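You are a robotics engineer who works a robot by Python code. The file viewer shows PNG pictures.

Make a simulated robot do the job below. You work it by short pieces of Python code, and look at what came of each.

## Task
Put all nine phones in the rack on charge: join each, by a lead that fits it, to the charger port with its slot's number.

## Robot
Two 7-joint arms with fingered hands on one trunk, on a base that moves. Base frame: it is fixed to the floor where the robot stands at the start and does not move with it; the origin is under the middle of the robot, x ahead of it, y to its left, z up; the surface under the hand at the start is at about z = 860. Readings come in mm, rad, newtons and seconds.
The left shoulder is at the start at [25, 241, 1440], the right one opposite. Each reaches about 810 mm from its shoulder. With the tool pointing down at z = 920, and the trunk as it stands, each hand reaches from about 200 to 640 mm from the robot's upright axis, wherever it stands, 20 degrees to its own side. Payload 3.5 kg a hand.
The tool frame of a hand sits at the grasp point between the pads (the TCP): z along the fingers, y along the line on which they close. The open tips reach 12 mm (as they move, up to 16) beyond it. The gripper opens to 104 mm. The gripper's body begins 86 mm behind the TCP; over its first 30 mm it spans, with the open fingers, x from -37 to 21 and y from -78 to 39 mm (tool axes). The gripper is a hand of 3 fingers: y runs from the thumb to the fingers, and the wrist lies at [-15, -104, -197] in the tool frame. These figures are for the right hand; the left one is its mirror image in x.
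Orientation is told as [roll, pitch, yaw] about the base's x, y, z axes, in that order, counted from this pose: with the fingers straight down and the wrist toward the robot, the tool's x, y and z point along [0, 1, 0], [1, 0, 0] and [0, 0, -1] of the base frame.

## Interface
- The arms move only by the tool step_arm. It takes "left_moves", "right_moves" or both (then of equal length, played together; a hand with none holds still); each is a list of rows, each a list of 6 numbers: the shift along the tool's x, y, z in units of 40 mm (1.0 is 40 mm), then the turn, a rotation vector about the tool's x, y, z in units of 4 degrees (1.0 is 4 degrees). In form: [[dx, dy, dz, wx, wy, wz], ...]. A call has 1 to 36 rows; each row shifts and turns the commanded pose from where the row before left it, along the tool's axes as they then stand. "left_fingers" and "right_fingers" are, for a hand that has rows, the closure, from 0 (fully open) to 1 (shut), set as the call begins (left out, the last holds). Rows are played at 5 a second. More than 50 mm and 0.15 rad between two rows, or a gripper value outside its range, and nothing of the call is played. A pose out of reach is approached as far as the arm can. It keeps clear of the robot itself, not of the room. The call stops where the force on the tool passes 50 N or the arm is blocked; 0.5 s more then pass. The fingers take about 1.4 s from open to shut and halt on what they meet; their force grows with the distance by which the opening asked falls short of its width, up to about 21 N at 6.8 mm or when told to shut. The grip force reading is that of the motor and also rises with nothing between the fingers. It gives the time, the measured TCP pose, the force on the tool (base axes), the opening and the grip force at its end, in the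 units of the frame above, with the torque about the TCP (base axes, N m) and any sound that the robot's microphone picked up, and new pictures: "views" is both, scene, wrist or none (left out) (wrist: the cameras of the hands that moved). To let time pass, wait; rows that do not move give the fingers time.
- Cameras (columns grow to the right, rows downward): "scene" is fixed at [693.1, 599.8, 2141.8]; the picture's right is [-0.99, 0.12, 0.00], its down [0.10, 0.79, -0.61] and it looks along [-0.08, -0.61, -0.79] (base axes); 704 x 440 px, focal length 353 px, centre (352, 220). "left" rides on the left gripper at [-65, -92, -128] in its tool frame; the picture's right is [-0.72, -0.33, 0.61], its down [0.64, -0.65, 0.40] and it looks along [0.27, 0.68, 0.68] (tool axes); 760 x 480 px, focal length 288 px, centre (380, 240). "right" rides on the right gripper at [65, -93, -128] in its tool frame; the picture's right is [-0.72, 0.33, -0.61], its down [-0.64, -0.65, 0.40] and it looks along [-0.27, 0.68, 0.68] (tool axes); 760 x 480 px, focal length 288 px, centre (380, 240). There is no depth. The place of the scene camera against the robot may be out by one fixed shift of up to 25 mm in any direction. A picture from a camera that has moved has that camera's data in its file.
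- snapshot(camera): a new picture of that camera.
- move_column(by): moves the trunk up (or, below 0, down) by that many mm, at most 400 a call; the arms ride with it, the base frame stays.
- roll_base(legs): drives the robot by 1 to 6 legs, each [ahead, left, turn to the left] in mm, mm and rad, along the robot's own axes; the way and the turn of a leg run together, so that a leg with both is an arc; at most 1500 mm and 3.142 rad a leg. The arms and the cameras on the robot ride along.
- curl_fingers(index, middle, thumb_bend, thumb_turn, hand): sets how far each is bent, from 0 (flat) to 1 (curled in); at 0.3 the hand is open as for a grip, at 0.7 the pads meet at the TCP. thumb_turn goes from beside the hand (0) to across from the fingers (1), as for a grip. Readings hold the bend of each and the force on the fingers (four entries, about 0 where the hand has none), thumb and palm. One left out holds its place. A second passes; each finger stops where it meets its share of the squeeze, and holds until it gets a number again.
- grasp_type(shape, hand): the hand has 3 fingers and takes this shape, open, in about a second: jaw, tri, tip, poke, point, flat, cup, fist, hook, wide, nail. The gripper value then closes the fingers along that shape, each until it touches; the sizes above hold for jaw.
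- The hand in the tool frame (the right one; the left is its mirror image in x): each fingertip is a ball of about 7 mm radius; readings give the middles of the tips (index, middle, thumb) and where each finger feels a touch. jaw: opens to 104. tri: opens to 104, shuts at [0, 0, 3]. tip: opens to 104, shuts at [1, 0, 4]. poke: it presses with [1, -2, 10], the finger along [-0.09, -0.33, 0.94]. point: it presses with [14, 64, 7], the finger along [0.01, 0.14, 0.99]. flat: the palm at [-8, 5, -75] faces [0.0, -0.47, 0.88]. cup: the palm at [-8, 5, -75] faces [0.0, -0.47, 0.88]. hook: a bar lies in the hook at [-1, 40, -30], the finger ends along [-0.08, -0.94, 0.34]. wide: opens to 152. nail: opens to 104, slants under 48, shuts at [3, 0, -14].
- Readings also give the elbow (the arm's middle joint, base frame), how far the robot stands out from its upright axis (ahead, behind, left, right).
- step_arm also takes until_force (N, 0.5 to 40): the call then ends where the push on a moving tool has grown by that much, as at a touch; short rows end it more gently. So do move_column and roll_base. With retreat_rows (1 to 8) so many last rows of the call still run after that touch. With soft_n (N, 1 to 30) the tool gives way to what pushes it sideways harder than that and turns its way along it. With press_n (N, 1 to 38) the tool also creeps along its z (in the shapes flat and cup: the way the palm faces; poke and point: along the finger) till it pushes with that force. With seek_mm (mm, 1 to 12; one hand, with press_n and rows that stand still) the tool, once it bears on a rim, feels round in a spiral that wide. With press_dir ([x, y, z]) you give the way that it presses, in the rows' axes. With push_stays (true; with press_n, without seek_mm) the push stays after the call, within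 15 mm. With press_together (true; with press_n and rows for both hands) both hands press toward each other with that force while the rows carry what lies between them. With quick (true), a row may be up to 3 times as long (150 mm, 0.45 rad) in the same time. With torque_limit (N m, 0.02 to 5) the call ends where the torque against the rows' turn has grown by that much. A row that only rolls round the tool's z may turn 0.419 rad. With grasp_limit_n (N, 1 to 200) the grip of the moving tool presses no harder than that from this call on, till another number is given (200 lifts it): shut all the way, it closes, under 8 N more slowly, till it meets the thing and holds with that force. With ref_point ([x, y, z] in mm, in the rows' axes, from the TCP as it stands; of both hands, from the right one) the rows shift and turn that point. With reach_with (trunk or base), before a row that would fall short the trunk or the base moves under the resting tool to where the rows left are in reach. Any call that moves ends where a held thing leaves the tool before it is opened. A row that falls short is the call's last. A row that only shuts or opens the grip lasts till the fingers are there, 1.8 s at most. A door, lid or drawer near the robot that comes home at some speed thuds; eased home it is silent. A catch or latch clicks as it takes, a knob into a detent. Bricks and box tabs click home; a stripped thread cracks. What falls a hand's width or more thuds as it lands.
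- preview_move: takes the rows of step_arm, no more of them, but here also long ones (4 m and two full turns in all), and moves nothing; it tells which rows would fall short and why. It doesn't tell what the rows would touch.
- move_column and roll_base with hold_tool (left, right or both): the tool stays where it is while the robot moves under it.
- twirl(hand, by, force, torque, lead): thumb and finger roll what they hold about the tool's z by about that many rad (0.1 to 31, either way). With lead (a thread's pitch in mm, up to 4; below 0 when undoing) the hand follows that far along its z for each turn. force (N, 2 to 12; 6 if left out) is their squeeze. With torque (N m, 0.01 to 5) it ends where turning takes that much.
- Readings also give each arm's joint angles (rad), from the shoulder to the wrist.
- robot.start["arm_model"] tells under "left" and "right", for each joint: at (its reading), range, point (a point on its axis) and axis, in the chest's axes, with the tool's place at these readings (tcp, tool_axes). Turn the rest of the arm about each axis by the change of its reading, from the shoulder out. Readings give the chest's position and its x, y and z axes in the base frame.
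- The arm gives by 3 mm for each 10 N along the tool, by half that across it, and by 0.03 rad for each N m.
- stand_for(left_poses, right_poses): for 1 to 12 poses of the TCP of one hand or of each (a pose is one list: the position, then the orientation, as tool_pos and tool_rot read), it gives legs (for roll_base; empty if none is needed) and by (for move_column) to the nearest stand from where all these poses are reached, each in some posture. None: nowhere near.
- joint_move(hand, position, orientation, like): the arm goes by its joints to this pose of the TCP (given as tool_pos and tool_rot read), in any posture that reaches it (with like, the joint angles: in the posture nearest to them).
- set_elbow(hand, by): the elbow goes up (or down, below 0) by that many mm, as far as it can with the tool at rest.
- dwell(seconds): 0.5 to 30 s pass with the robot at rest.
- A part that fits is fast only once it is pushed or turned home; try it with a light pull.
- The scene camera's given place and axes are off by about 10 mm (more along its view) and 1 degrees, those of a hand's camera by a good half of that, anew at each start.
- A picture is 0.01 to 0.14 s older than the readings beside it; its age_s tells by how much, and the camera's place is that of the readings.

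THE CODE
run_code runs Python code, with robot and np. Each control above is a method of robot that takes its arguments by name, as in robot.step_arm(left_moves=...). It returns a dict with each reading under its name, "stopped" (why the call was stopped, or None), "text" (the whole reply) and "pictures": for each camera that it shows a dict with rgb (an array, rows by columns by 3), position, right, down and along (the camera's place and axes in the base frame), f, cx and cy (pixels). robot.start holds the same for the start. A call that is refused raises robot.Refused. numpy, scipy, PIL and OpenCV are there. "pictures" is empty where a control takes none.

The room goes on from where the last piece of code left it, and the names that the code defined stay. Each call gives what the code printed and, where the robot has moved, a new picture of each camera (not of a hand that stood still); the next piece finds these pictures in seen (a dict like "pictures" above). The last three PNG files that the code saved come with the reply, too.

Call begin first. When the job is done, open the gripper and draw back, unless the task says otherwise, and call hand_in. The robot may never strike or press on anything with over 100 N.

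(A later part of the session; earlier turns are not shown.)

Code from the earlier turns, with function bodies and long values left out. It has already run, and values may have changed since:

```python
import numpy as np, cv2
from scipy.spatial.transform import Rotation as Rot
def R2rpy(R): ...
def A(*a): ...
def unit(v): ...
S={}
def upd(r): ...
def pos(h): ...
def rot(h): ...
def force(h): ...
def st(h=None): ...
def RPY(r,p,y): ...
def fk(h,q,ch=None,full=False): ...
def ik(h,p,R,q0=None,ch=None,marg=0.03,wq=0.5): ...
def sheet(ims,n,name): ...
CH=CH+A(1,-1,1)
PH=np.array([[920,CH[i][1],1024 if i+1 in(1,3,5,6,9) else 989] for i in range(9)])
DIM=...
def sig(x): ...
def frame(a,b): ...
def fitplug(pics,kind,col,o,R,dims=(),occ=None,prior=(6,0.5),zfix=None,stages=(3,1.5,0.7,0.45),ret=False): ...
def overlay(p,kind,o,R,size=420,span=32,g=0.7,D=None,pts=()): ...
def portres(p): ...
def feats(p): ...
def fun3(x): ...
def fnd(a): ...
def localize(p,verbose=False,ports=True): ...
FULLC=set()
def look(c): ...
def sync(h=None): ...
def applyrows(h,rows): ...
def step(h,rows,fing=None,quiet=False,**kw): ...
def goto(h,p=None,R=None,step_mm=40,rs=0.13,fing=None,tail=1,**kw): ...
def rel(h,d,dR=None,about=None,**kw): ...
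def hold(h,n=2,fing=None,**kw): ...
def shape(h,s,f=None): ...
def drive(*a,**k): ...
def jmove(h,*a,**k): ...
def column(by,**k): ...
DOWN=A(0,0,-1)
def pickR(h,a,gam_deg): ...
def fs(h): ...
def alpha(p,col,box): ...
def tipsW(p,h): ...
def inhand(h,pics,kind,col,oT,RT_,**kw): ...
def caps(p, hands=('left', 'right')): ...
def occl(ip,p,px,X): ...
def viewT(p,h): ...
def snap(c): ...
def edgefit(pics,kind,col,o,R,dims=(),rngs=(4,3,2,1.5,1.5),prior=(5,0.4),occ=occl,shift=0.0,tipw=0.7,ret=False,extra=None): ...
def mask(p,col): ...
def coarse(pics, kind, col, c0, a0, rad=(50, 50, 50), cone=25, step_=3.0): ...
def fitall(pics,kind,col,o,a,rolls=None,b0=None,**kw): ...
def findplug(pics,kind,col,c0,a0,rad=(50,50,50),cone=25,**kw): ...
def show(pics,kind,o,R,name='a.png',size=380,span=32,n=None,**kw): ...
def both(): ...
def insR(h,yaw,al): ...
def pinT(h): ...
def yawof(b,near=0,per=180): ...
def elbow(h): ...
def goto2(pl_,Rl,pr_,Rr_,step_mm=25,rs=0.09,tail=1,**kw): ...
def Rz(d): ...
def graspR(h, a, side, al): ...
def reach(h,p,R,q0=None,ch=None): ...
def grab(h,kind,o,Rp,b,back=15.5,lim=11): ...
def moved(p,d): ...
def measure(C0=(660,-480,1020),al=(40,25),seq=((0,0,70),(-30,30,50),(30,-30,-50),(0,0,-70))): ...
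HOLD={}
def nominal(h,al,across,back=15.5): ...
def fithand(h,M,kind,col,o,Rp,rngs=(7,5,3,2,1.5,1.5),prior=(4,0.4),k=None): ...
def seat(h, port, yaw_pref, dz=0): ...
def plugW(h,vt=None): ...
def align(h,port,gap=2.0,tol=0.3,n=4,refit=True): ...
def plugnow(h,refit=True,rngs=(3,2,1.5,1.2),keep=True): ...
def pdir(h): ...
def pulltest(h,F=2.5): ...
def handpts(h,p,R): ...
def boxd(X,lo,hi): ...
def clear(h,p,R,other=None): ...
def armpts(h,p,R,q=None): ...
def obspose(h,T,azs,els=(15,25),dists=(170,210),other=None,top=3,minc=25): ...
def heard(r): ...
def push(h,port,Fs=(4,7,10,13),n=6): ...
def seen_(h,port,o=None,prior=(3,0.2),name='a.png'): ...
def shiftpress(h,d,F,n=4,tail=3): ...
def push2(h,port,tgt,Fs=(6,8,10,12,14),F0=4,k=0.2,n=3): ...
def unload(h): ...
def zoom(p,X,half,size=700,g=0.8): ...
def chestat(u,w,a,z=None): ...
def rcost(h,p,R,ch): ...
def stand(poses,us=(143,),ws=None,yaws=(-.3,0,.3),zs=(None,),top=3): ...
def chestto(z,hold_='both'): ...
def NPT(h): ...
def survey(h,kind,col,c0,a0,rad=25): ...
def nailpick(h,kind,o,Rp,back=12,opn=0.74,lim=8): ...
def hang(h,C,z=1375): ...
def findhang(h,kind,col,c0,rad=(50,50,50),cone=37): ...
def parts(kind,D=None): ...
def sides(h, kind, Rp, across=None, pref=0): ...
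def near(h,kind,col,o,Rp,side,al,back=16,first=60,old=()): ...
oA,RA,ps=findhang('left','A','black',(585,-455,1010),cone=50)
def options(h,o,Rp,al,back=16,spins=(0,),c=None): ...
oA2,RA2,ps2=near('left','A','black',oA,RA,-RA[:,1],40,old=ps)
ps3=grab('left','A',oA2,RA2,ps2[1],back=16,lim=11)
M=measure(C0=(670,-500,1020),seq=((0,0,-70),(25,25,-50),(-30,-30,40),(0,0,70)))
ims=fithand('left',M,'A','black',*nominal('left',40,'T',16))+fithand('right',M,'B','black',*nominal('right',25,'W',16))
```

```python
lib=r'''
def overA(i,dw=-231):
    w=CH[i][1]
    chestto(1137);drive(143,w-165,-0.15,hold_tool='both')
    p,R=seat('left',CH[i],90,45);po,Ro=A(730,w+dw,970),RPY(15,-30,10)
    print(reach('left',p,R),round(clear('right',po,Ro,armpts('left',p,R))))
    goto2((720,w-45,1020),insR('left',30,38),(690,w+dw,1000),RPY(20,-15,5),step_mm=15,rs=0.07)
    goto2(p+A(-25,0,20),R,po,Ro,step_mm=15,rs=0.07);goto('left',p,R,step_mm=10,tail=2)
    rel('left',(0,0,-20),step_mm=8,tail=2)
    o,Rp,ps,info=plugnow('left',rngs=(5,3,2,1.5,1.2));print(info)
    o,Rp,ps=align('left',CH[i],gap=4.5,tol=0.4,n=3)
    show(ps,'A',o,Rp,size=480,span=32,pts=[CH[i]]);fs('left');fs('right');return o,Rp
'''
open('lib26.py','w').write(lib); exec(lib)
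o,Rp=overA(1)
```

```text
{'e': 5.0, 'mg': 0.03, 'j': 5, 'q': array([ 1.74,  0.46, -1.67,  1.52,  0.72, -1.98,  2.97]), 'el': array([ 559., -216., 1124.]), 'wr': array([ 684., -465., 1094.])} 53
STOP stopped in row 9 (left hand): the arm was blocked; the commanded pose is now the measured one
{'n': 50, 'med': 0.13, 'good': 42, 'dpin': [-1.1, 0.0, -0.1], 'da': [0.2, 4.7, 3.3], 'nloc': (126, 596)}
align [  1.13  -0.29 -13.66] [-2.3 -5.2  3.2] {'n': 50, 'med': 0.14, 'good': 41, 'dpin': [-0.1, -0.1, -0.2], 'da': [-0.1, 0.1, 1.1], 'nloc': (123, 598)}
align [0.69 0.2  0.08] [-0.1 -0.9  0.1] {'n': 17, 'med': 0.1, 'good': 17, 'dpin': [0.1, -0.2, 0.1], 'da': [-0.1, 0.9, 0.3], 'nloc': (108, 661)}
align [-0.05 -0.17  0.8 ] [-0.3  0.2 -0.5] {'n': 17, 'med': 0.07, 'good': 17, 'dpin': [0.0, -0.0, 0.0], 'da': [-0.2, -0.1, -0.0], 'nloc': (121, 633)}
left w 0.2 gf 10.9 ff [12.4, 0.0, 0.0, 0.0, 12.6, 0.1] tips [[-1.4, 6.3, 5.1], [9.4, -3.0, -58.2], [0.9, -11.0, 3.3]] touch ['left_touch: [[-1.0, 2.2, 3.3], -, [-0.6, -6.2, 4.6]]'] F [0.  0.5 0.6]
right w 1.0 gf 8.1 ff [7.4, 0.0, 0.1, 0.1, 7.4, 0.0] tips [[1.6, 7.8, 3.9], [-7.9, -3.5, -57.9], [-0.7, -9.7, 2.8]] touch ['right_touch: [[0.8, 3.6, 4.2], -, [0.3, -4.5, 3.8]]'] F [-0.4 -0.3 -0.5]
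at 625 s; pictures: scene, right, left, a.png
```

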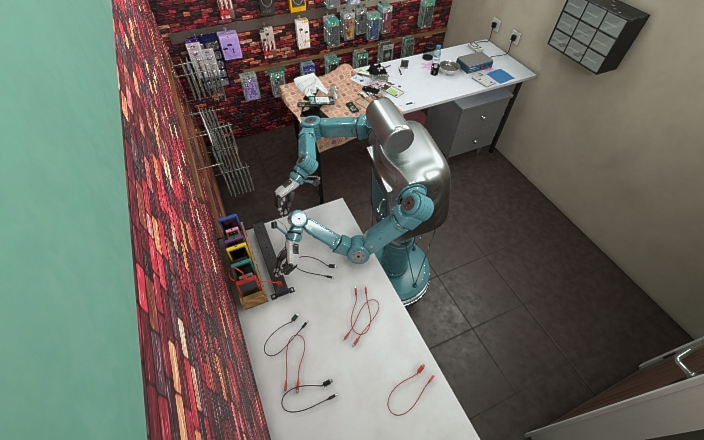

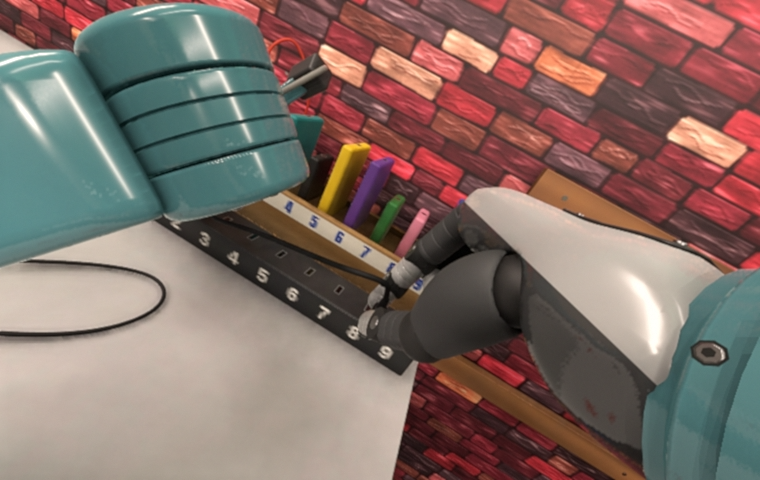

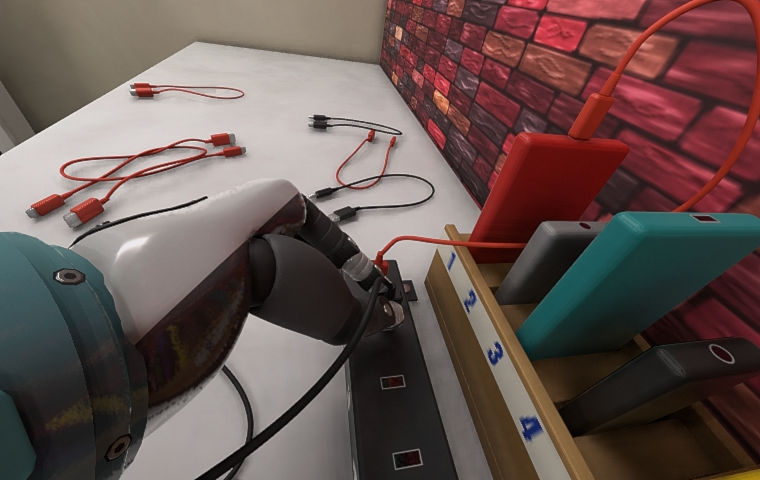

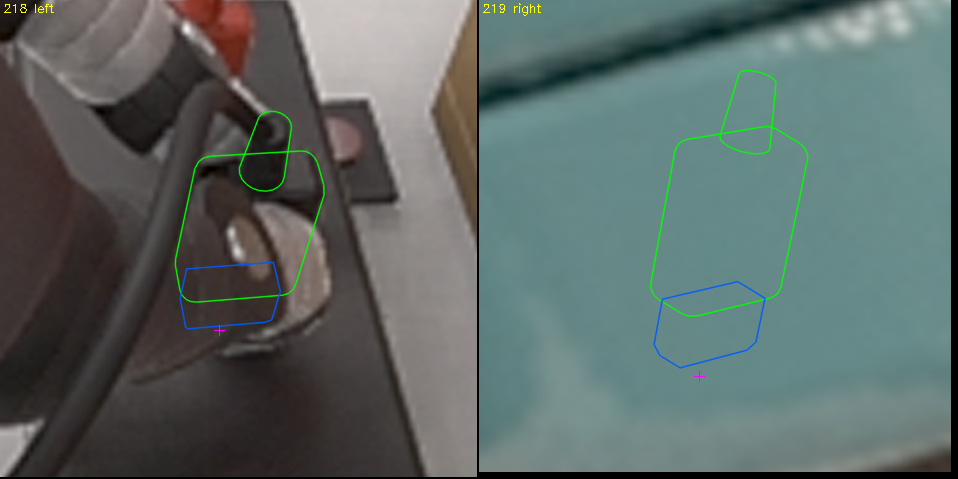

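```python
st()
po,Ro=A(745,-580,950),RPY(10,-50,10)
oth=armpts('left',pos('left'),rot('left'),np.array(S['left_joint angles']))
print(clear('right',pos('right'),rot('right'),oth),clear('right',po,Ro,oth),reach('right',po,Ro))
goto('right',po,Ro,step_mm=10,rs=0.06,tail=2);print(elbow('right'))
o,Rp,ps,info=plugnow('left',rngs=(4,3,2,1.5,1.2));print(info)
o,Rp,ps=align('left',CH[1],gap=4.5,tol=0.4,n=3)
show(ps,'A',o,Rp,size=480,span=32,pts=[CH[1]]);fs('left');fs('right')
```

```text
left p [ 812.27 -342.15  926.9 ] rpy [-48.6   0.8  99.6] F [0.  0.5 0.6] w 0.2 gf 10.9 q [ 0.9   0.02 -0.45  1.52 -0.74 -1.92  2.2 ]
right p [ 706.15 -576.85  985.4 ] rpy [ 18.6 -21.3   6.6] F [-0.4 -0.3 -0.5] w 1.0 gf 8.1 q [ 1.56  0.54 -1.38  1.96  0.58 -1.04  1.38]
base [ 138.77 -503.92   -0.14] chest [ 207.86 -515.69 1134.3 ] t 625.4 stopped None
56.83463034404326 35.04585999903982 {'e': 0.0, 'mg': 0.63, 'j': 3, 'q': array([ 1.23,  0.51, -1.4 ,  1.89, -0.37, -0.87,  1.59]), 'el': array([ 413., -913.,  994.]), 'wr': array([ 543., -666.,  993.])}
[ 412.5 -914.   997.3]
{'n': 75, 'med': 0.09, 'good': 72, 'dpin': [0.0, -0.3, 0.1], 'da': [-4.7, -1.7, -3.1], 'nloc': (112, 349)}
align [-0.96 -0.53  0.85] [-1.6  1.8 -6.2] {'n': 73, 'med': 0.09, 'good': 71, 'dpin': [0.0, -0.0, -0.0], 'da': [-0.2, -0.1, 0.2], 'nloc': (109, 339)}
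STOP stopped in row 6 (left hand): the arm was blocked (forearm on something outside); the commanded pose is now the measured one
align [ -0.69   3.05 -17.59] [-0.5  1.   0.9] {'n': 86, 'med': 0.1, 'good': 73, 'dpin': [0.0, -0.1, 0.1], 'da': [-0.0, -0.8, 1.1], 'nloc': (150, 389)}
align [-0.62  0.4  -1.74] [ 0.3  0.  -1.2] {'n': 79, 'med': 0.1, 'good': 70, 'dpin': [0.0, 0.0, 0.1], 'da': [-0.6, 0.1, -1.2], 'nloc': (105, 385)}
left w 0.2 gf 10.9 ff [12.6, 0.0, 0.0, 0.0, 12.6, 0.1] tips [[-1.4, 6.3, 5.1], [9.4, -3.0, -58.2], [0.9, -11.0, 3.3]] touch ['left_touch: [[-0.5, 1.7, 3.8], -, [-0.2, -6.1, 4.1]]'] F [-0.4  0.4  0. ]
right w 0.9 gf 7.6 ff [7.4, 0.0, 0.0, 0.1, 7.4, 0.0] tips [[1.6, 7.8, 3.9], [-7.9, -3.5, -57.9], [-0.7, -9.7, 2.8]] touch ['right_touch: [[1.2, 3.5, 3.2], -, [-0.2, -5.1, 3.1]]'] F [-0.6 -1.  -0.1]
at 632 s; hardest press of base, trunk or arm so far: 53 N; pictures: scene, right, left, a.png
```

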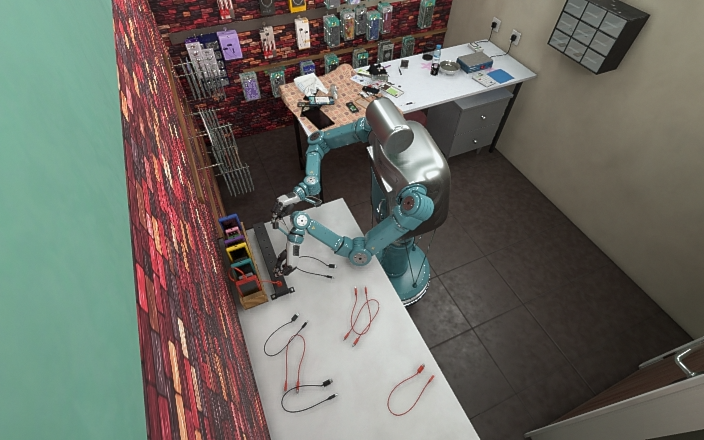

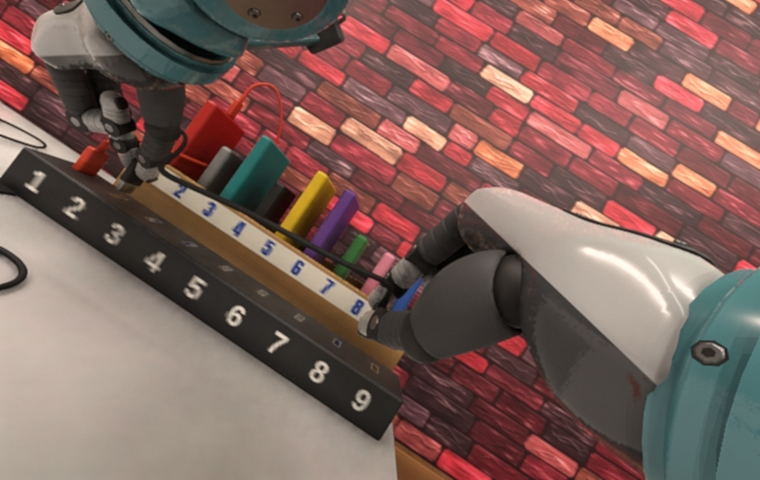

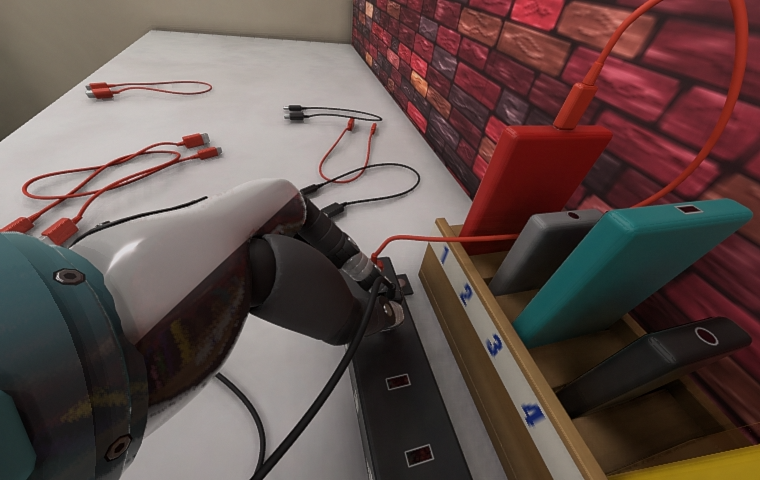

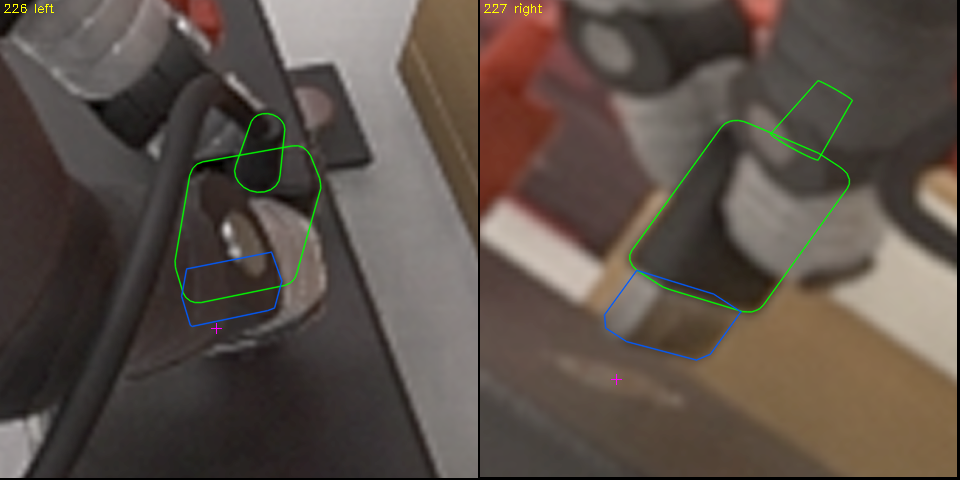

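```python
print('elbow',elbow('left'),S['left_joint angles'])
r=upd(robot.set_elbow(hand='left',by=40));sync('left');print(r['stopped'],elbow('left'),S['left_joint angles'])
rel('left',(-10,0,30),step_mm=8);print(elbow('left'))
chestto(1205);st();print(elbow('left'),elbow('right'))
p,R=seat('left',CH[1],90,0)
for b in [(140,-504,-.14),(143,-580,-.14),(143,-580,0),(143,-500,0),(143,-650,0),(143,-430,-.3),(100,-560,0)]:
    ch=chestat(*b);q,e=ik('left',p,R,A(1.6,0.3,-1.5,1.3,0.6,-1.7,2.7),ch,marg=0.12);print(b,round(e,1),q,fk('left',q,ch,True)[2][3])
```

```text
elbow [ 474.03 -310.23  915.7 ] [0.885, 0.042, -0.407, 1.604, -0.665, -1.894, 2.091]
None [ 491.31 -273.83  932.8 ] [0.958, 0.182, -0.583, 1.604, -0.457, -1.984, 2.246]
[ 485.17 -302.15  928.5 ]
left p [ 801.04 -340.62  957.8 ] rpy [-45.8   2.8  94.1] F [-0.  -0.1  0.4] w 0.2 gf 10.9 q [ 0.81  0.08 -0.47  1.5  -0.59 -1.82  2.23]
right p [ 746.57 -579.04  948.8 ] rpy [ 10.1 -49.8   9.8] F [-0.2 -0.5 -0.1] w 0.9 gf 7.5 q [ 1.06  0.45 -1.42  1.65 -0.61 -0.73  1.77]
base [ 138.87 -503.95   -0.14] chest [ 185.62 -512.27 1203.1 ] t 635.6 stopped None
[ 449.4  -297.57  980.6 ] [ 382.73 -889.4  1033.7 ]
(140, -504, -0.14) 0.0 [ 1.2   0.41 -1.31  1.39  0.2  -1.82  2.88] [ 509.26 -217.8  1069.29]
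(143, -580, -0.14) 0.0 [ 1.19  0.63 -1.33  1.53  0.25 -1.74  2.88] [ 495.44 -229.32 1080.89]
(143, -580, 0) 0.0 [ 1.31  0.41 -1.48  1.34  0.31 -1.65  2.88] [ 480.14 -244.9  1094.68]
(143, -500, 0) 0.0 [ 1.29  0.18 -1.43  1.17  0.26 -1.72  2.88] [ 491.3  -233.28 1084.91]
(143, -650, 0) 0.0 [ 1.36  0.59 -1.54  1.4   0.37 -1.53  2.88] [ 463.9  -266.   1111.16]
(143, -430, -0.3) 17.5 [ 1.09  0.45 -1.16  1.45  0.11 -1.89  2.88] [ 539.76 -188.28 1047.25]
(100, -560, 0) 0.0 [ 1.41  0.24 -1.6   1.01  0.43 -1.49  2.88] [ 456.83 -275.65 1115.08]
at 636 s; hardest press of base, trunk or arm so far: 53 N; pictures: scene, left
```

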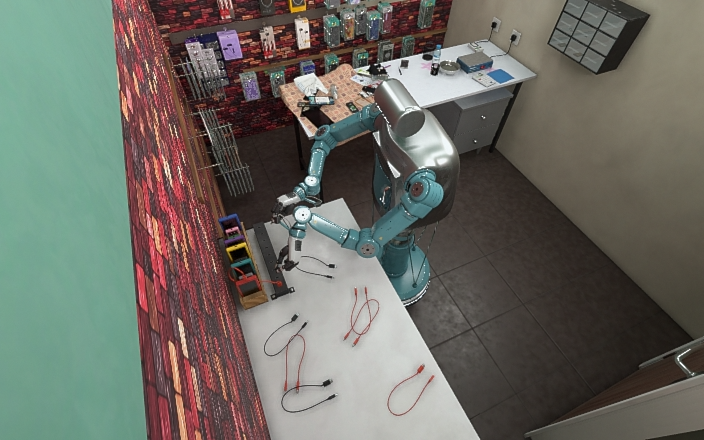

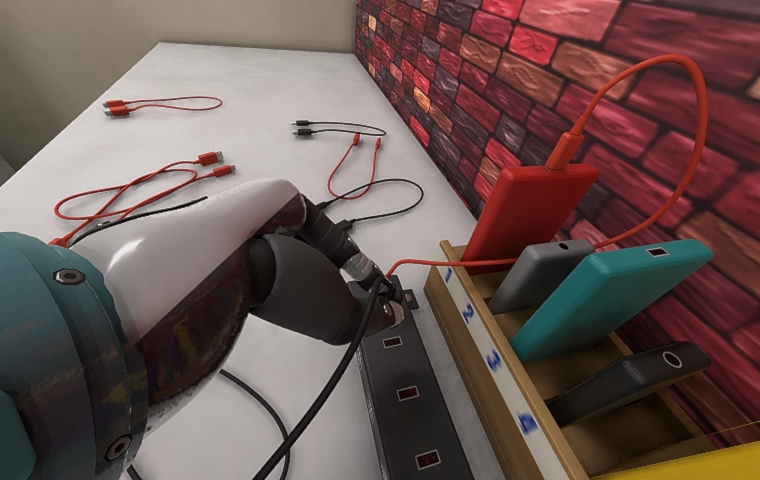

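```python
lib=r'''
_upd=upd
def upd(r):
    _upd(r)
    for h in('left','right'):
        if h+'_elbow' in r:
            e=elbow(h)
            if e[2]<955 and e[0]>330 and e[1]>-720:print('!! LOW ELBOW',h,e.round());raise RuntimeError('low elbow')
    return r
def elb(h,by):
    r=upd(robot.set_elbow(hand=h,by=by));sync(h);print('elbow',h,elbow(h).round(),np.array(S[h+'_joint angles']))
'''
open('lib27.py','w').write(lib); exec(lib)
drive(141,-560,-0.05,hold_tool='both');elb('left',80)
p,R=seat('left',CH[1],90,28)
goto('left',p,R,step_mm=8,tail=2);print(elbow('left'))
o,Rp,ps=align('left',CH[1],gap=4.5,tol=0.4,n=4);print(elbow('left'),elbow('right'))
show(ps,'A',o,Rp,size=480,span=32,pts=[CH[1]]);fs('left');fs('right')
```

```text
elbow left [ 477. -240. 1065.] [ 1.15  0.42 -1.11  1.47  0.09 -1.85  2.68]
goto off left [-1.71  1.02  3.84] [-0.01  0.    0.01]
[ 475.2  -241.05 1060.7 ]
align [  0.97   0.32 -17.74] [-0.4 -0.3 -0.3] {'n': 86, 'med': 0.17, 'good': 72, 'dpin': [-0.3, -0.0, -0.2], 'da': [-0.5, 0.1, 0.4], 'nloc': (144, 399)}
align [ 0.07  1.29 -0.02] [-0.2 -0.5  0.6] {'n': 79, 'med': 0.07, 'good': 72, 'dpin': [0.0, -0.2, -0.1], 'da': [0.8, 0.3, 0.5], 'nloc': (111, 391)}
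align [-0.16 -0.45  0.94] [ 0.4 -0.   0.3] {'n': 78, 'med': 0.17, 'good': 63, 'dpin': [0.1, -0.0, 0.0], 'da': [0.4, 0.4, -0.2], 'nloc': (109, 392)}
align [-0.25 -0.18 -0.38] [ 0.8  0.2 -1. ] {'n': 81, 'med': 0.14, 'good': 76, 'dpin': [0.0, 0.0, 0.1], 'da': [-0.7, -0.3, -1.2], 'nloc': (112, 396)}
[ 471.7  -245.86 1054.1 ] [ 416.16 -912.89 1026.1 ]
left w 0.2 gf 11.4 ff [12.3, 0.0, 0.0, 0.0, 12.4, 0.0] tips [[-1.4, 6.3, 5.1], [9.4, -3.0, -58.2], [0.9, -11.0, 3.3]] touch ['left_touch: [[-0.6, 2.2, 4.0], -, [0.5, -5.8, 4.3]]'] F [-0.3  0.2  0.4]
right w 1.8 gf 8.4 ff [7.1, 0.0, 0.0, 0.0, 7.2, 0.1] tips [[1.6, 7.8, 3.9], [-7.9, -3.5, -57.9], [-0.3, -10.0, 2.9]] touch ['right_touch: [[1.4, 2.7, 4.1], -, [0.1, -5.9, 3.0]]'] F [-0.9  0.2 -0.1]
at 645 s; hardest press of base, trunk or arm so far: 53 N; pictures: scene, left, a.png
```

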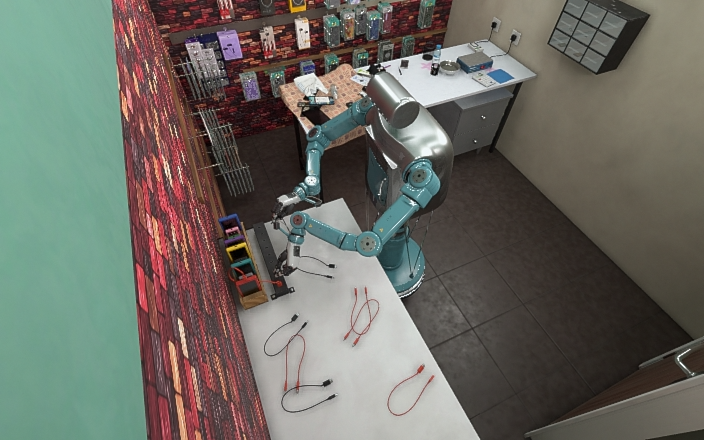

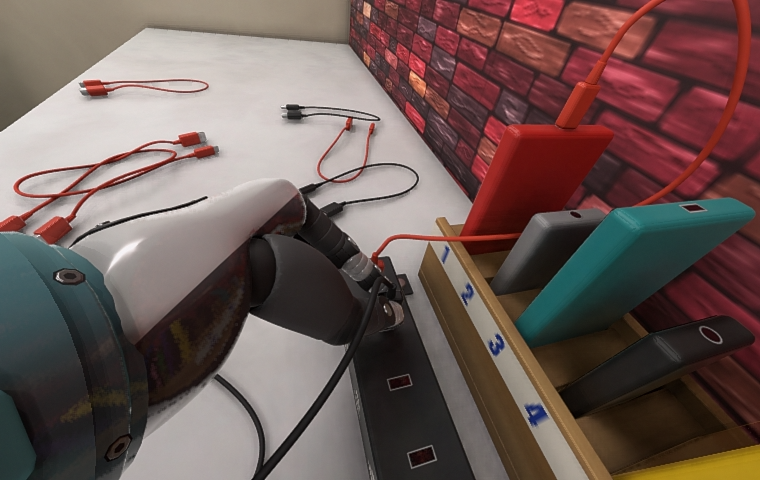

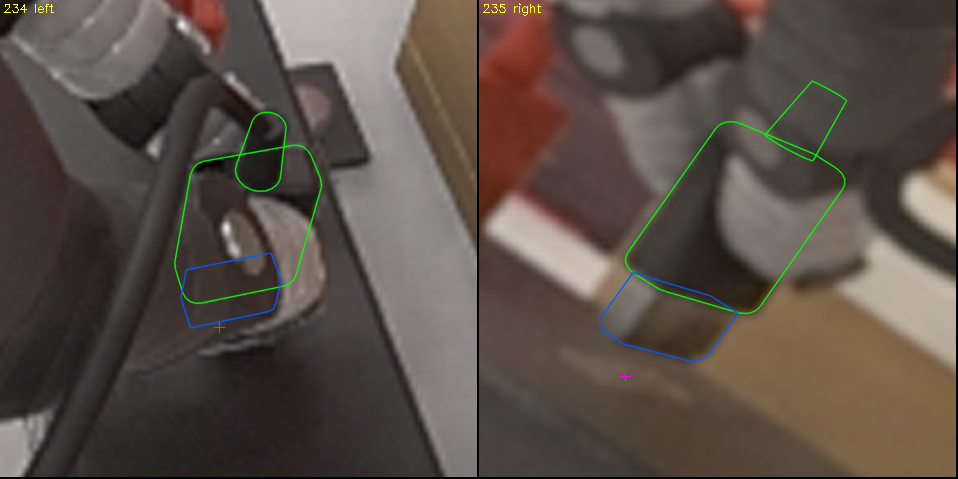

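```python
lib=r'''
def insert(h,port,Fs=(4,7,10,12,14),tgt=(0,0)):
    r=rel(h,(0,0,-9),step_mm=1,tail=0,until_force=2,quiet=True);print('touch',(plugW(h)[0]-port).round(1),force(h))
    r=push2(h,port,tgt,Fs=Fs,F0=2)
    if heard(r):
        hold(h,4,press_n=12,press_dir=pdir(h))
    return bool(heard(r))
'''
open('lib28.py','w').write(lib); exec(lib)
ok=insert('left',CH[1]);print(ok)
o1,R1=seen_('left',CH[1],o=CH[1]+A(0,0,0 if ok else 5))
```

```text
touch [1.3 1.  8.4] [ 0.43 -0.65  0.9 ]
push 4 was [1.2 0.  8.6] now [-0.1  1.5  8.3] F [0.1 1.  4.2] tips [-1.4  6.3  5.1] [  0.9 -11.    3.3] 13.4 None
push 7 was [-0.2 -0.1  7.9] now [-2.5  0.8  6.5] F [-1.4  0.5  6.1] tips [-2.3  6.   5. ] [ -0.6 -11.7   2.7] 14.1 None
push 10 was [-1.3 -0.1  7.2] now [-2.3  0.6  6.2] F [-1.9  1.1  9.8] tips [-2.3  6.   5. ] [ -0.6 -11.7   2.7] 15.2 None
push 12 was [-1.3 -0.4  6.8] now [-0.8  0.3  6.2] F [-3.4  0.3 11.5] tips [-1.6  4.7  4.1] [ -0.6 -11.7   2.7] 15.1 None
push 14 was [-0.9  0.   6.6] now [-0.9  0.3  5.8] F [-3.8  0.8 13.6] tips [-1.6  4.7  4.1] [ -0.6 -11.7   2.7] 15.6 None
False
by hand [-0.9  0.   6.2] seen [0.7 0.  8.4] axis [ 0.11 -0.02 -0.99] b [0.99 0.06 0.11] {'n': 48, 'med': 0.12, 'good': 42}
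at 654 s; hardest press of base, trunk or arm so far: 53 N; pictures: scene, left, a.png
```

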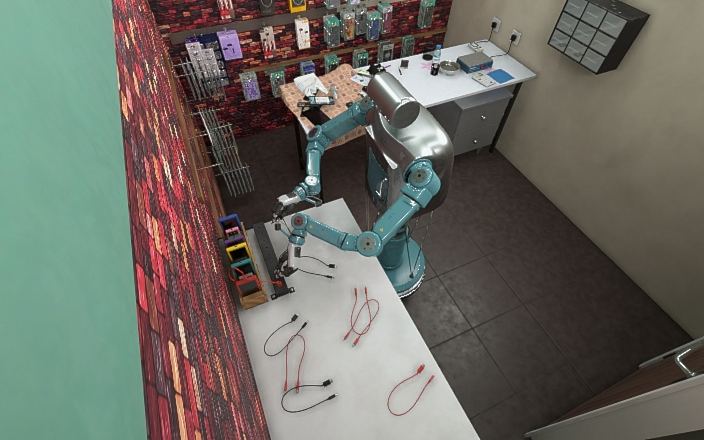

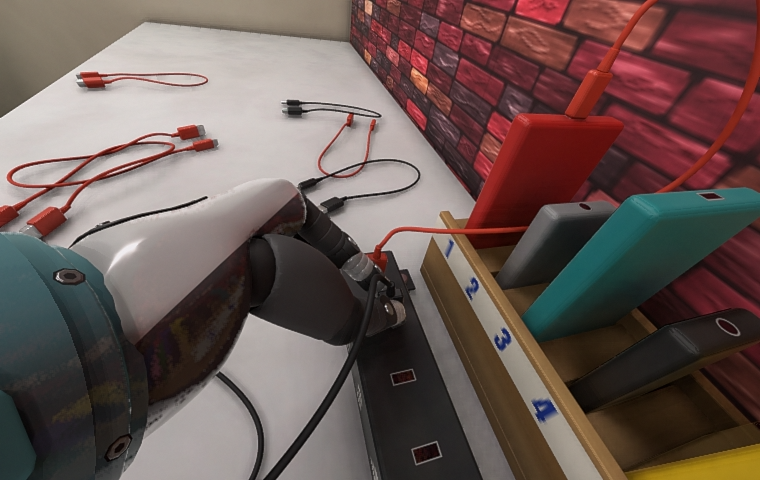

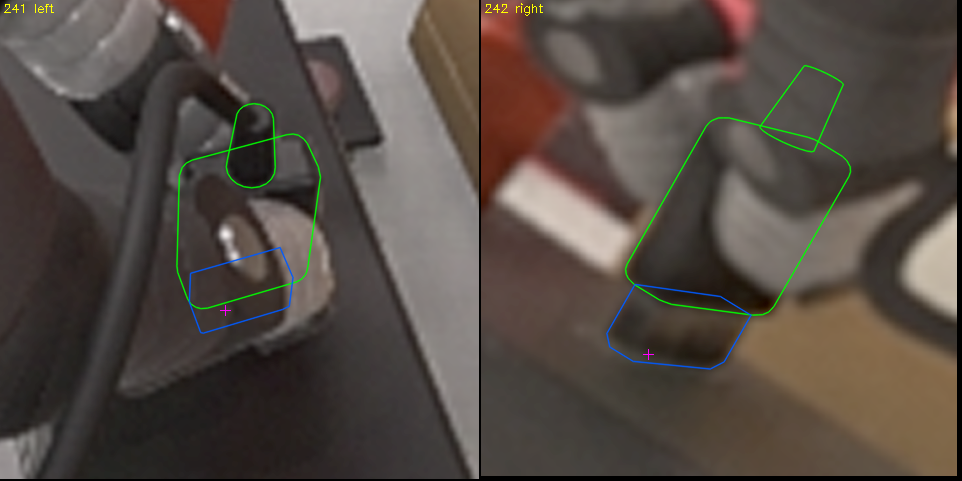

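```python
lib=r'''
def tipnow(h,port,rngs=(3,2,1.5,1.2)):
    o,Rp,ps,info=plugnow(h,rngs=rngs);H=HOLD[h];tip=o+DIM[H['kind']]['l']*Rp[:,0]
    bt=Rp[:,1] if H['kind']=='B' else A(np.sign(Rp[0,1]),0,0);dR=frame(DOWN,bt)@Rp.T
    return tip-port,dR,np.degrees(Rot.from_matrix(dR).as_rotvec()),(o,Rp,ps,info)
def land(h,port,tol=0.45,nmax=10,bias=(0,0)):
    port=port+A(*bias,0)
    for i in range(nmax):
        e,dR,rv,X=tipnow(h,port);print('land',e,rv.round(1),'good',X[3].get('good'),'F',force(h).round(1))
        lat=np.linalg.norm(e[:2]);ang=np.linalg.norm(rv)
        if e[2]<-1.0:return True,X
        if e[2]<0.5 and (lat>tol+.2 or ang>4) and force(h)[2]>1.0 or e[2]<0.15 and lat>0.9:
            rel(h,(0,0,2.0),tail=2);continue
        if ang>2.5 and e[2]>1.0:rel(h,A(-e[0],-e[1],min(0,3.5-e[2])),dR,about=port+e,step_mm=5,rs=0.04,tail=3);continue
        if lat>tol and e[2]>0.3:rel(h,A(-e[0]*.9,-e[1]*.9,min(0,max(1.4,min(lat*2,3))-e[2])),step_mm=5,tail=3);continue
        if e[2]>2.2:rel(h,A(-e[0]*.7,-e[1]*.7,1.3-e[2]),step_mm=3,tail=3);continue
        rel(h,A(-e[0]*.5,-e[1]*.5,-max(e[2],0)-2.5),step_mm=0.8,tail=0,until_force=2,quiet=True);hold(h,3,press_n=2.5,press_dir=pdir(h))
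    return False,X
def drivehome(h,port,Fs=(5,8,11,13,15),k=0.1):
    F0=2.5;zh=rot(h)[:,2].copy();zh[2]=0;zh=unit(zh)
    for F in Fs:
        e,dR,rv,X=tipnow(h,port);a=X[1][:,0];d=np.clip(A(a[0],a[1],0)*20,-1.5,1.5)*0.8-k*(F-F0)*zh;F0=F
        r=shiftpress(h,d,F,n=3,tail=3);T=np.array(S[h+'_fingertips'])
        print('push',F,'tip was',e,'axis',a[:2],'F',force(h).round(1),'tips',T[0],T[2],S[h+'_finger forces'][0],r['stopped'])
        if heard(r):hold(h,4,press_n=12,press_dir=pdir(h));return True
        if r['stopped']:break
    return False
'''
open('lib29.py','w').write(lib); exec(lib)
unload('left');rel('left',(0,0,4),tail=2)
o,Rp,ps,info=plugnow('left',rngs=(5,3,2,1.5,1.2));print(info)
ok,X=land('left',CH[1]);print(ok)
if ok:ok=drivehome('left',CH[1]);print(ok)
o1,R1=seen_('left',CH[1],o=CH[1]+A(0,0,0 if ok else 6))
```

```text
{'n': 79, 'med': 0.11, 'good': 75, 'dpin': [-0.4, -0.1, -0.3], 'da': [-0.2, -0.8, -1.4], 'nloc': (116, 392)}
land [ 0.88 -0.42  3.15] [ 1.7  0.8 -2.1] good 71 F [-0.2  0.1 -0.1]
SHORT left [ 1.1   0.67 -8.99] stops so far: 2
land [ 0.49 -0.14  3.65] [ 0.9 -0.3 -0.7] good 76 F [ 0.2 -0.3  0. ]
land [-0.12 -0.99  1.58] [-0.  -0.2  0.1] good 77 F [-0.4  0.6 -0.4]
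land [-0.64  0.18  1.56] [ 0.2  0.  -0.3] good 75 F [-0.6 -0.6  0.2]
land [0.39 0.   1.59] [-0.3 -0.1  0.2] good 76 F [ 0.2 -0.7 -1.2]
land [0.66 1.02 0.75] [-0.7  0.1  0.7] good 71 F [-0.3  0.8  2.3]
land [0.42 0.62 0.81] [-1.4  0.9 -0.3] good 78 F [-0.2  0.1  2.9]
land [ 0.16 -0.66  0.11] [-1.1  2.2  0.6] good 61 F [ 0.5 -0.8  0.9]
land [ 0.63 -0.11 -0.45] [-1.6  4.3 -0.3] good 60 F [-0.8 -0.6  2.7]
land [ 0.74  0.23 -0.2 ] [-1.3  4.   1.8] good 61 F [ 0.4 -0.4  0.2]
False
by hand [-0.2 -0.2  7.4] seen [-0.4 -0.3  7.6] axis [ 0.05  0.02 -1.  ] b [ 1.   -0.03  0.05] {'n': 50, 'med': 0.13, 'good': 47}
at 684 s; hardest press of base, trunk or arm so far: 53 N; pictures: scene, a.png
```

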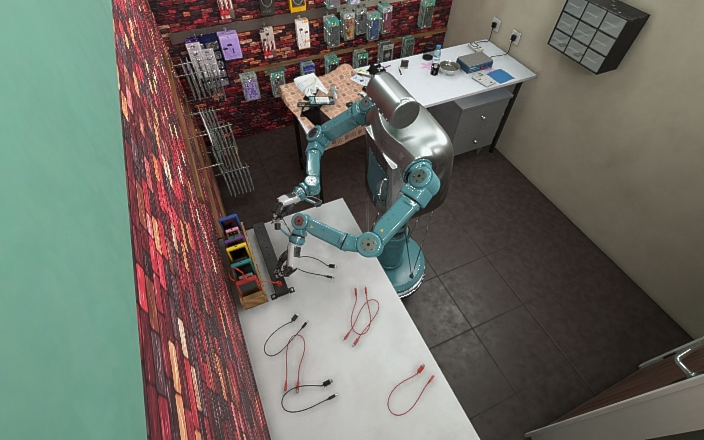

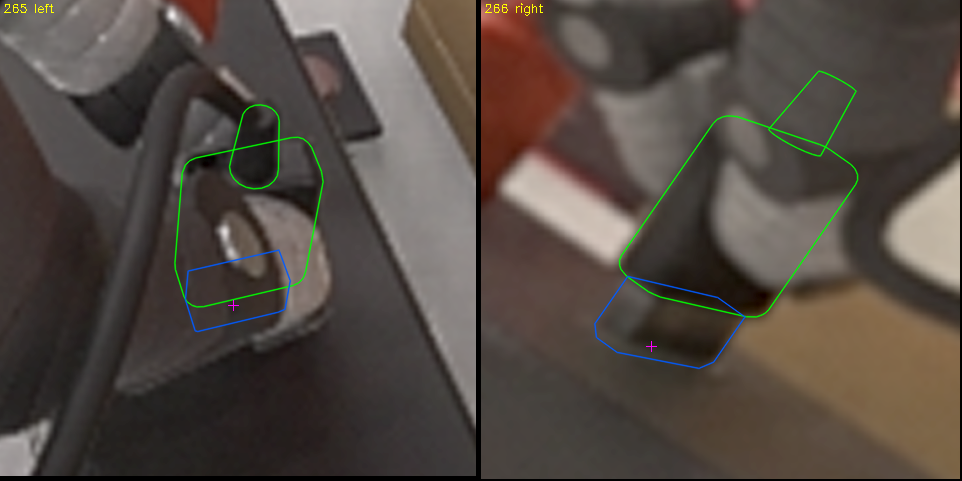

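```python
ok=drivehome('left',CH[1]);print(ok)
o1,R1=seen_('left',CH[1],o=CH[1]+A(0,0,0 if ok else 6))
```

```text
push 5 tip was [ 0.31 -0.08 -0.9 ] axis [0.06 0.02] F [-0.7  0.4  4.7] tips [-0.7  6.1  4.4] [ -0.6 -11.1   3.6] 13.3 None
push 8 tip was [-0.11 -0.06 -1.64] axis [0.01 0.02] F [-1.3 -0.2  6.6] tips [-0.7  6.1  4.4] [ -0.1 -10.6   3. ] 13.5 None
push 11 tip was [-0.1   0.06 -2.9 ] axis [0.02 0.  ] F [-0.9  0.5 10.3] tips [-2.   5.8  3.5] [ -0.1 -10.6   3. ] 14.2 None
SOUND ['heard: snap']
push 13 tip was [-0.28 -0.01 -4.22] axis [0.01 0.01] F [-0.2  1.1 10.9] tips [-2.   5.8  3.5] [ -0.1 -10.6   3. ] 14.4 None
True
by hand [-0.2  0.2 -0.1] seen [-0.2 -0.2 -0. ] axis [-0.01 -0.01 -1.  ] b [ 1.    0.02 -0.01] {'n': 40, 'med': 0.12, 'good': 38}
at 690 s; hardest press of base, trunk or arm so far: 53 N; pictures: scene, left, a.png
```

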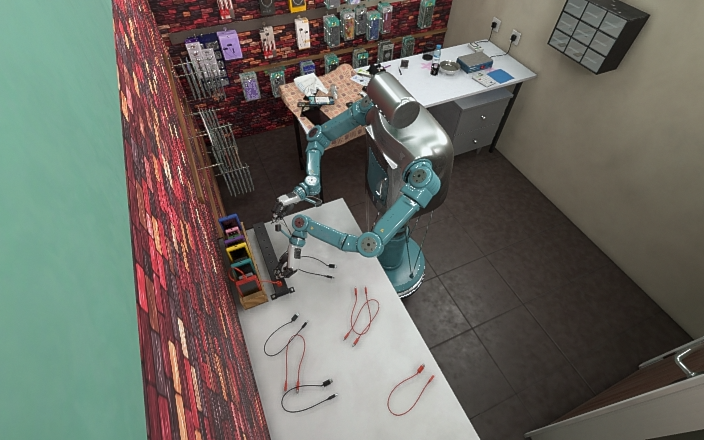

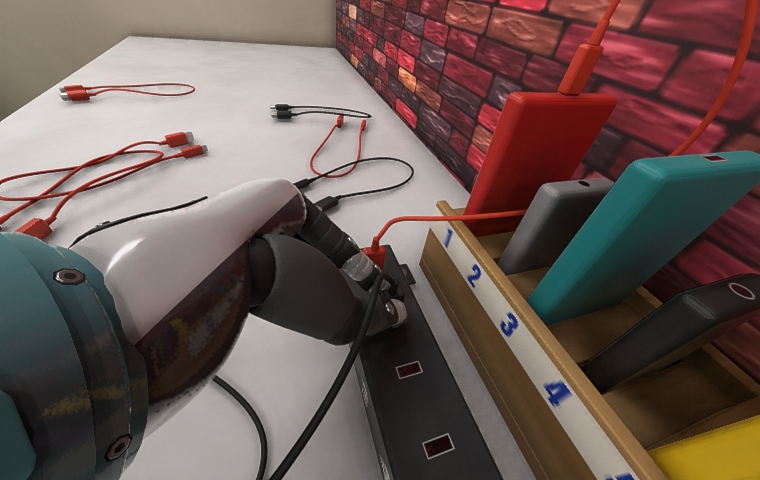

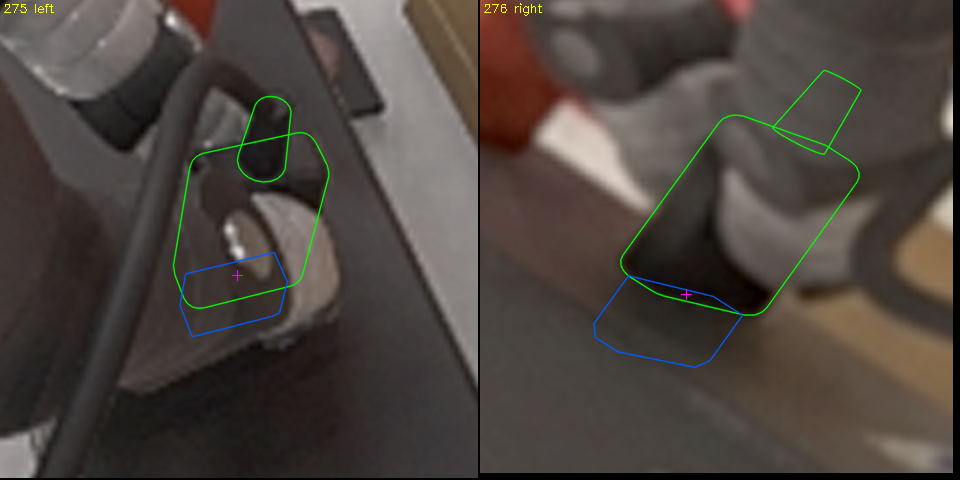

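```python
lib=r'''
def leaveA(i):
    unload('left');rel('left',(0,0,2.0),tail=2);print('pull',force('left').round(1),(plugW('left')[0]-CH[i]).round(1));rel('left',(0,0,-1.5))
    hold('left',3,0.80);sync('left')
    rel('left',(-30,0,15),step_mm=5,until_force=3);rel('left',(-45,10,15),step_mm=8,until_force=3);print(force('left'),force('right'));FULLC.add(i+1);sync('left')
'''
open('lib30.py','w').write(lib); exec(lib)
leaveA(1)
```

```text
pull [ 2.  -0.6 -3.9] [0.4 0.2 1.9]
[0.39 0.62 0.1 ] [-0.84 -0.38 -0.5 ]
at 703 s; hardest press of base, trunk or arm so far: 53 N; pictures: scene, left
```

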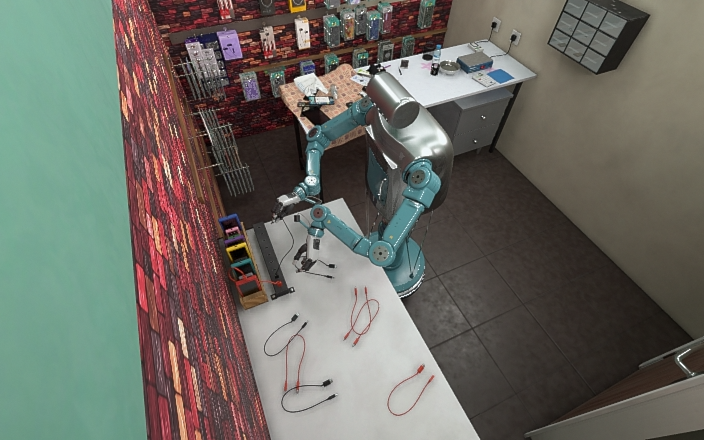

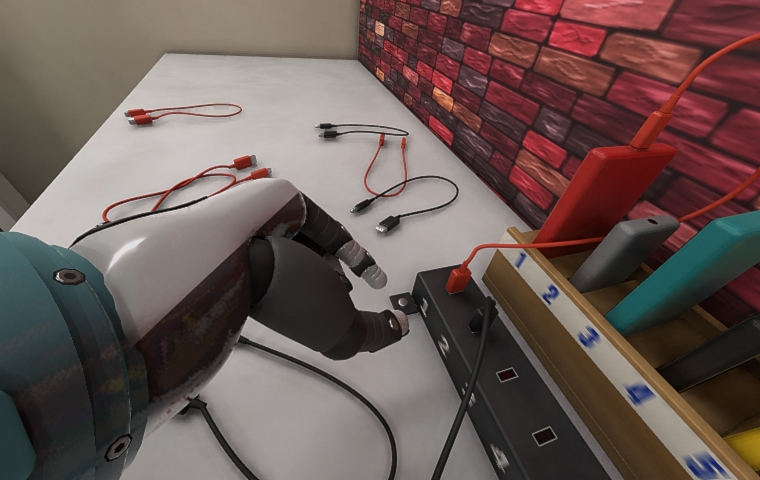

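```python
goto('left',(690,-270,1030),RPY(-40,-10,50),step_mm=20,rs=0.09)
goto2((660,-220,1060),RPY(-25,-10,0),(740,-490,1040),insR('right',0,22),step_mm=20,rs=0.08)
drive(143,-320,0.22,hold_tool='right');chestto(1160);st();fs('right')
i=1
p,R=seat('right',PH[i],0,10);print(reach('right',p,R),np.degrees(R2rpy(R)))
OB=obspose('left',PH[i]+A(0,0,10),(150,160,170),els=(12,20,28),dists=(190,220),other=armpts('right',p,R),minc=25)
```

```text
left p [ 559.02  144.67 1060.3 ] rpy [-24.9 -10.3  15.2] F [ 0.6  0.6 -0.2] w 20.9 gf 0.1 q [ 1.12  1.6  -0.78  2.01  1.62 -0.8   0.59]
right p [ 740.31 -493.29 1040.5 ] rpy [21.8 -0.1 -0.3] F [0.4 0.4 0.2] w 1.9 gf 8.0 q [ 1.31  1.18 -0.84  1.98  1.22 -1.27  1.07]
base [ 146.25 -315.79    0.21] chest [ 204.61 -307.31 1160.6 ] t 717.5 stopped None
right w 1.9 gf 8.0 ff [8.1, 0.1, 0.0, 0.1, 8.1, 0.1] tips [[1.5, 7.5, 4.2], [-7.9, -3.5, -57.9], [0.9, -9.4, 3.2]] touch ['right_touch: [[0.4, 2.5, 4.7], -, [0.7, -5.2, 2.9]]'] F [0.4 0.4 0.2]
{'e': 0.0, 'mg': 0.79, 'j': 1, 'q': array([ 1.58,  0.39, -1.02,  0.9 ,  0.99, -1.08,  0.76]), 'el': array([ 574., -569., 1126.]), 'wr': array([ 810., -432., 1190.])} [21.61 -2.66 -0.  ]
obs az,el,D,clear (160, 28, 190) 47 [ 892. -219.  972.] [-17. -18.  17.] 0.28 [ 473.  -69. 1109.]
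obs az,el,D,clear (160, 20, 190) 51 [ 899. -220.  967.] [ -1. -21.  -2.] 0.21 [ 473.  -91. 1118.]
obs az,el,D,clear (160, 20, 190) 56 [ 907. -215.  986.] [-11. -31.   9.] 0.33 [ 470.  -56. 1095.]
at 717 s; hardest press of base, trunk or arm so far: 53 N; pictures: scene, right, left
```

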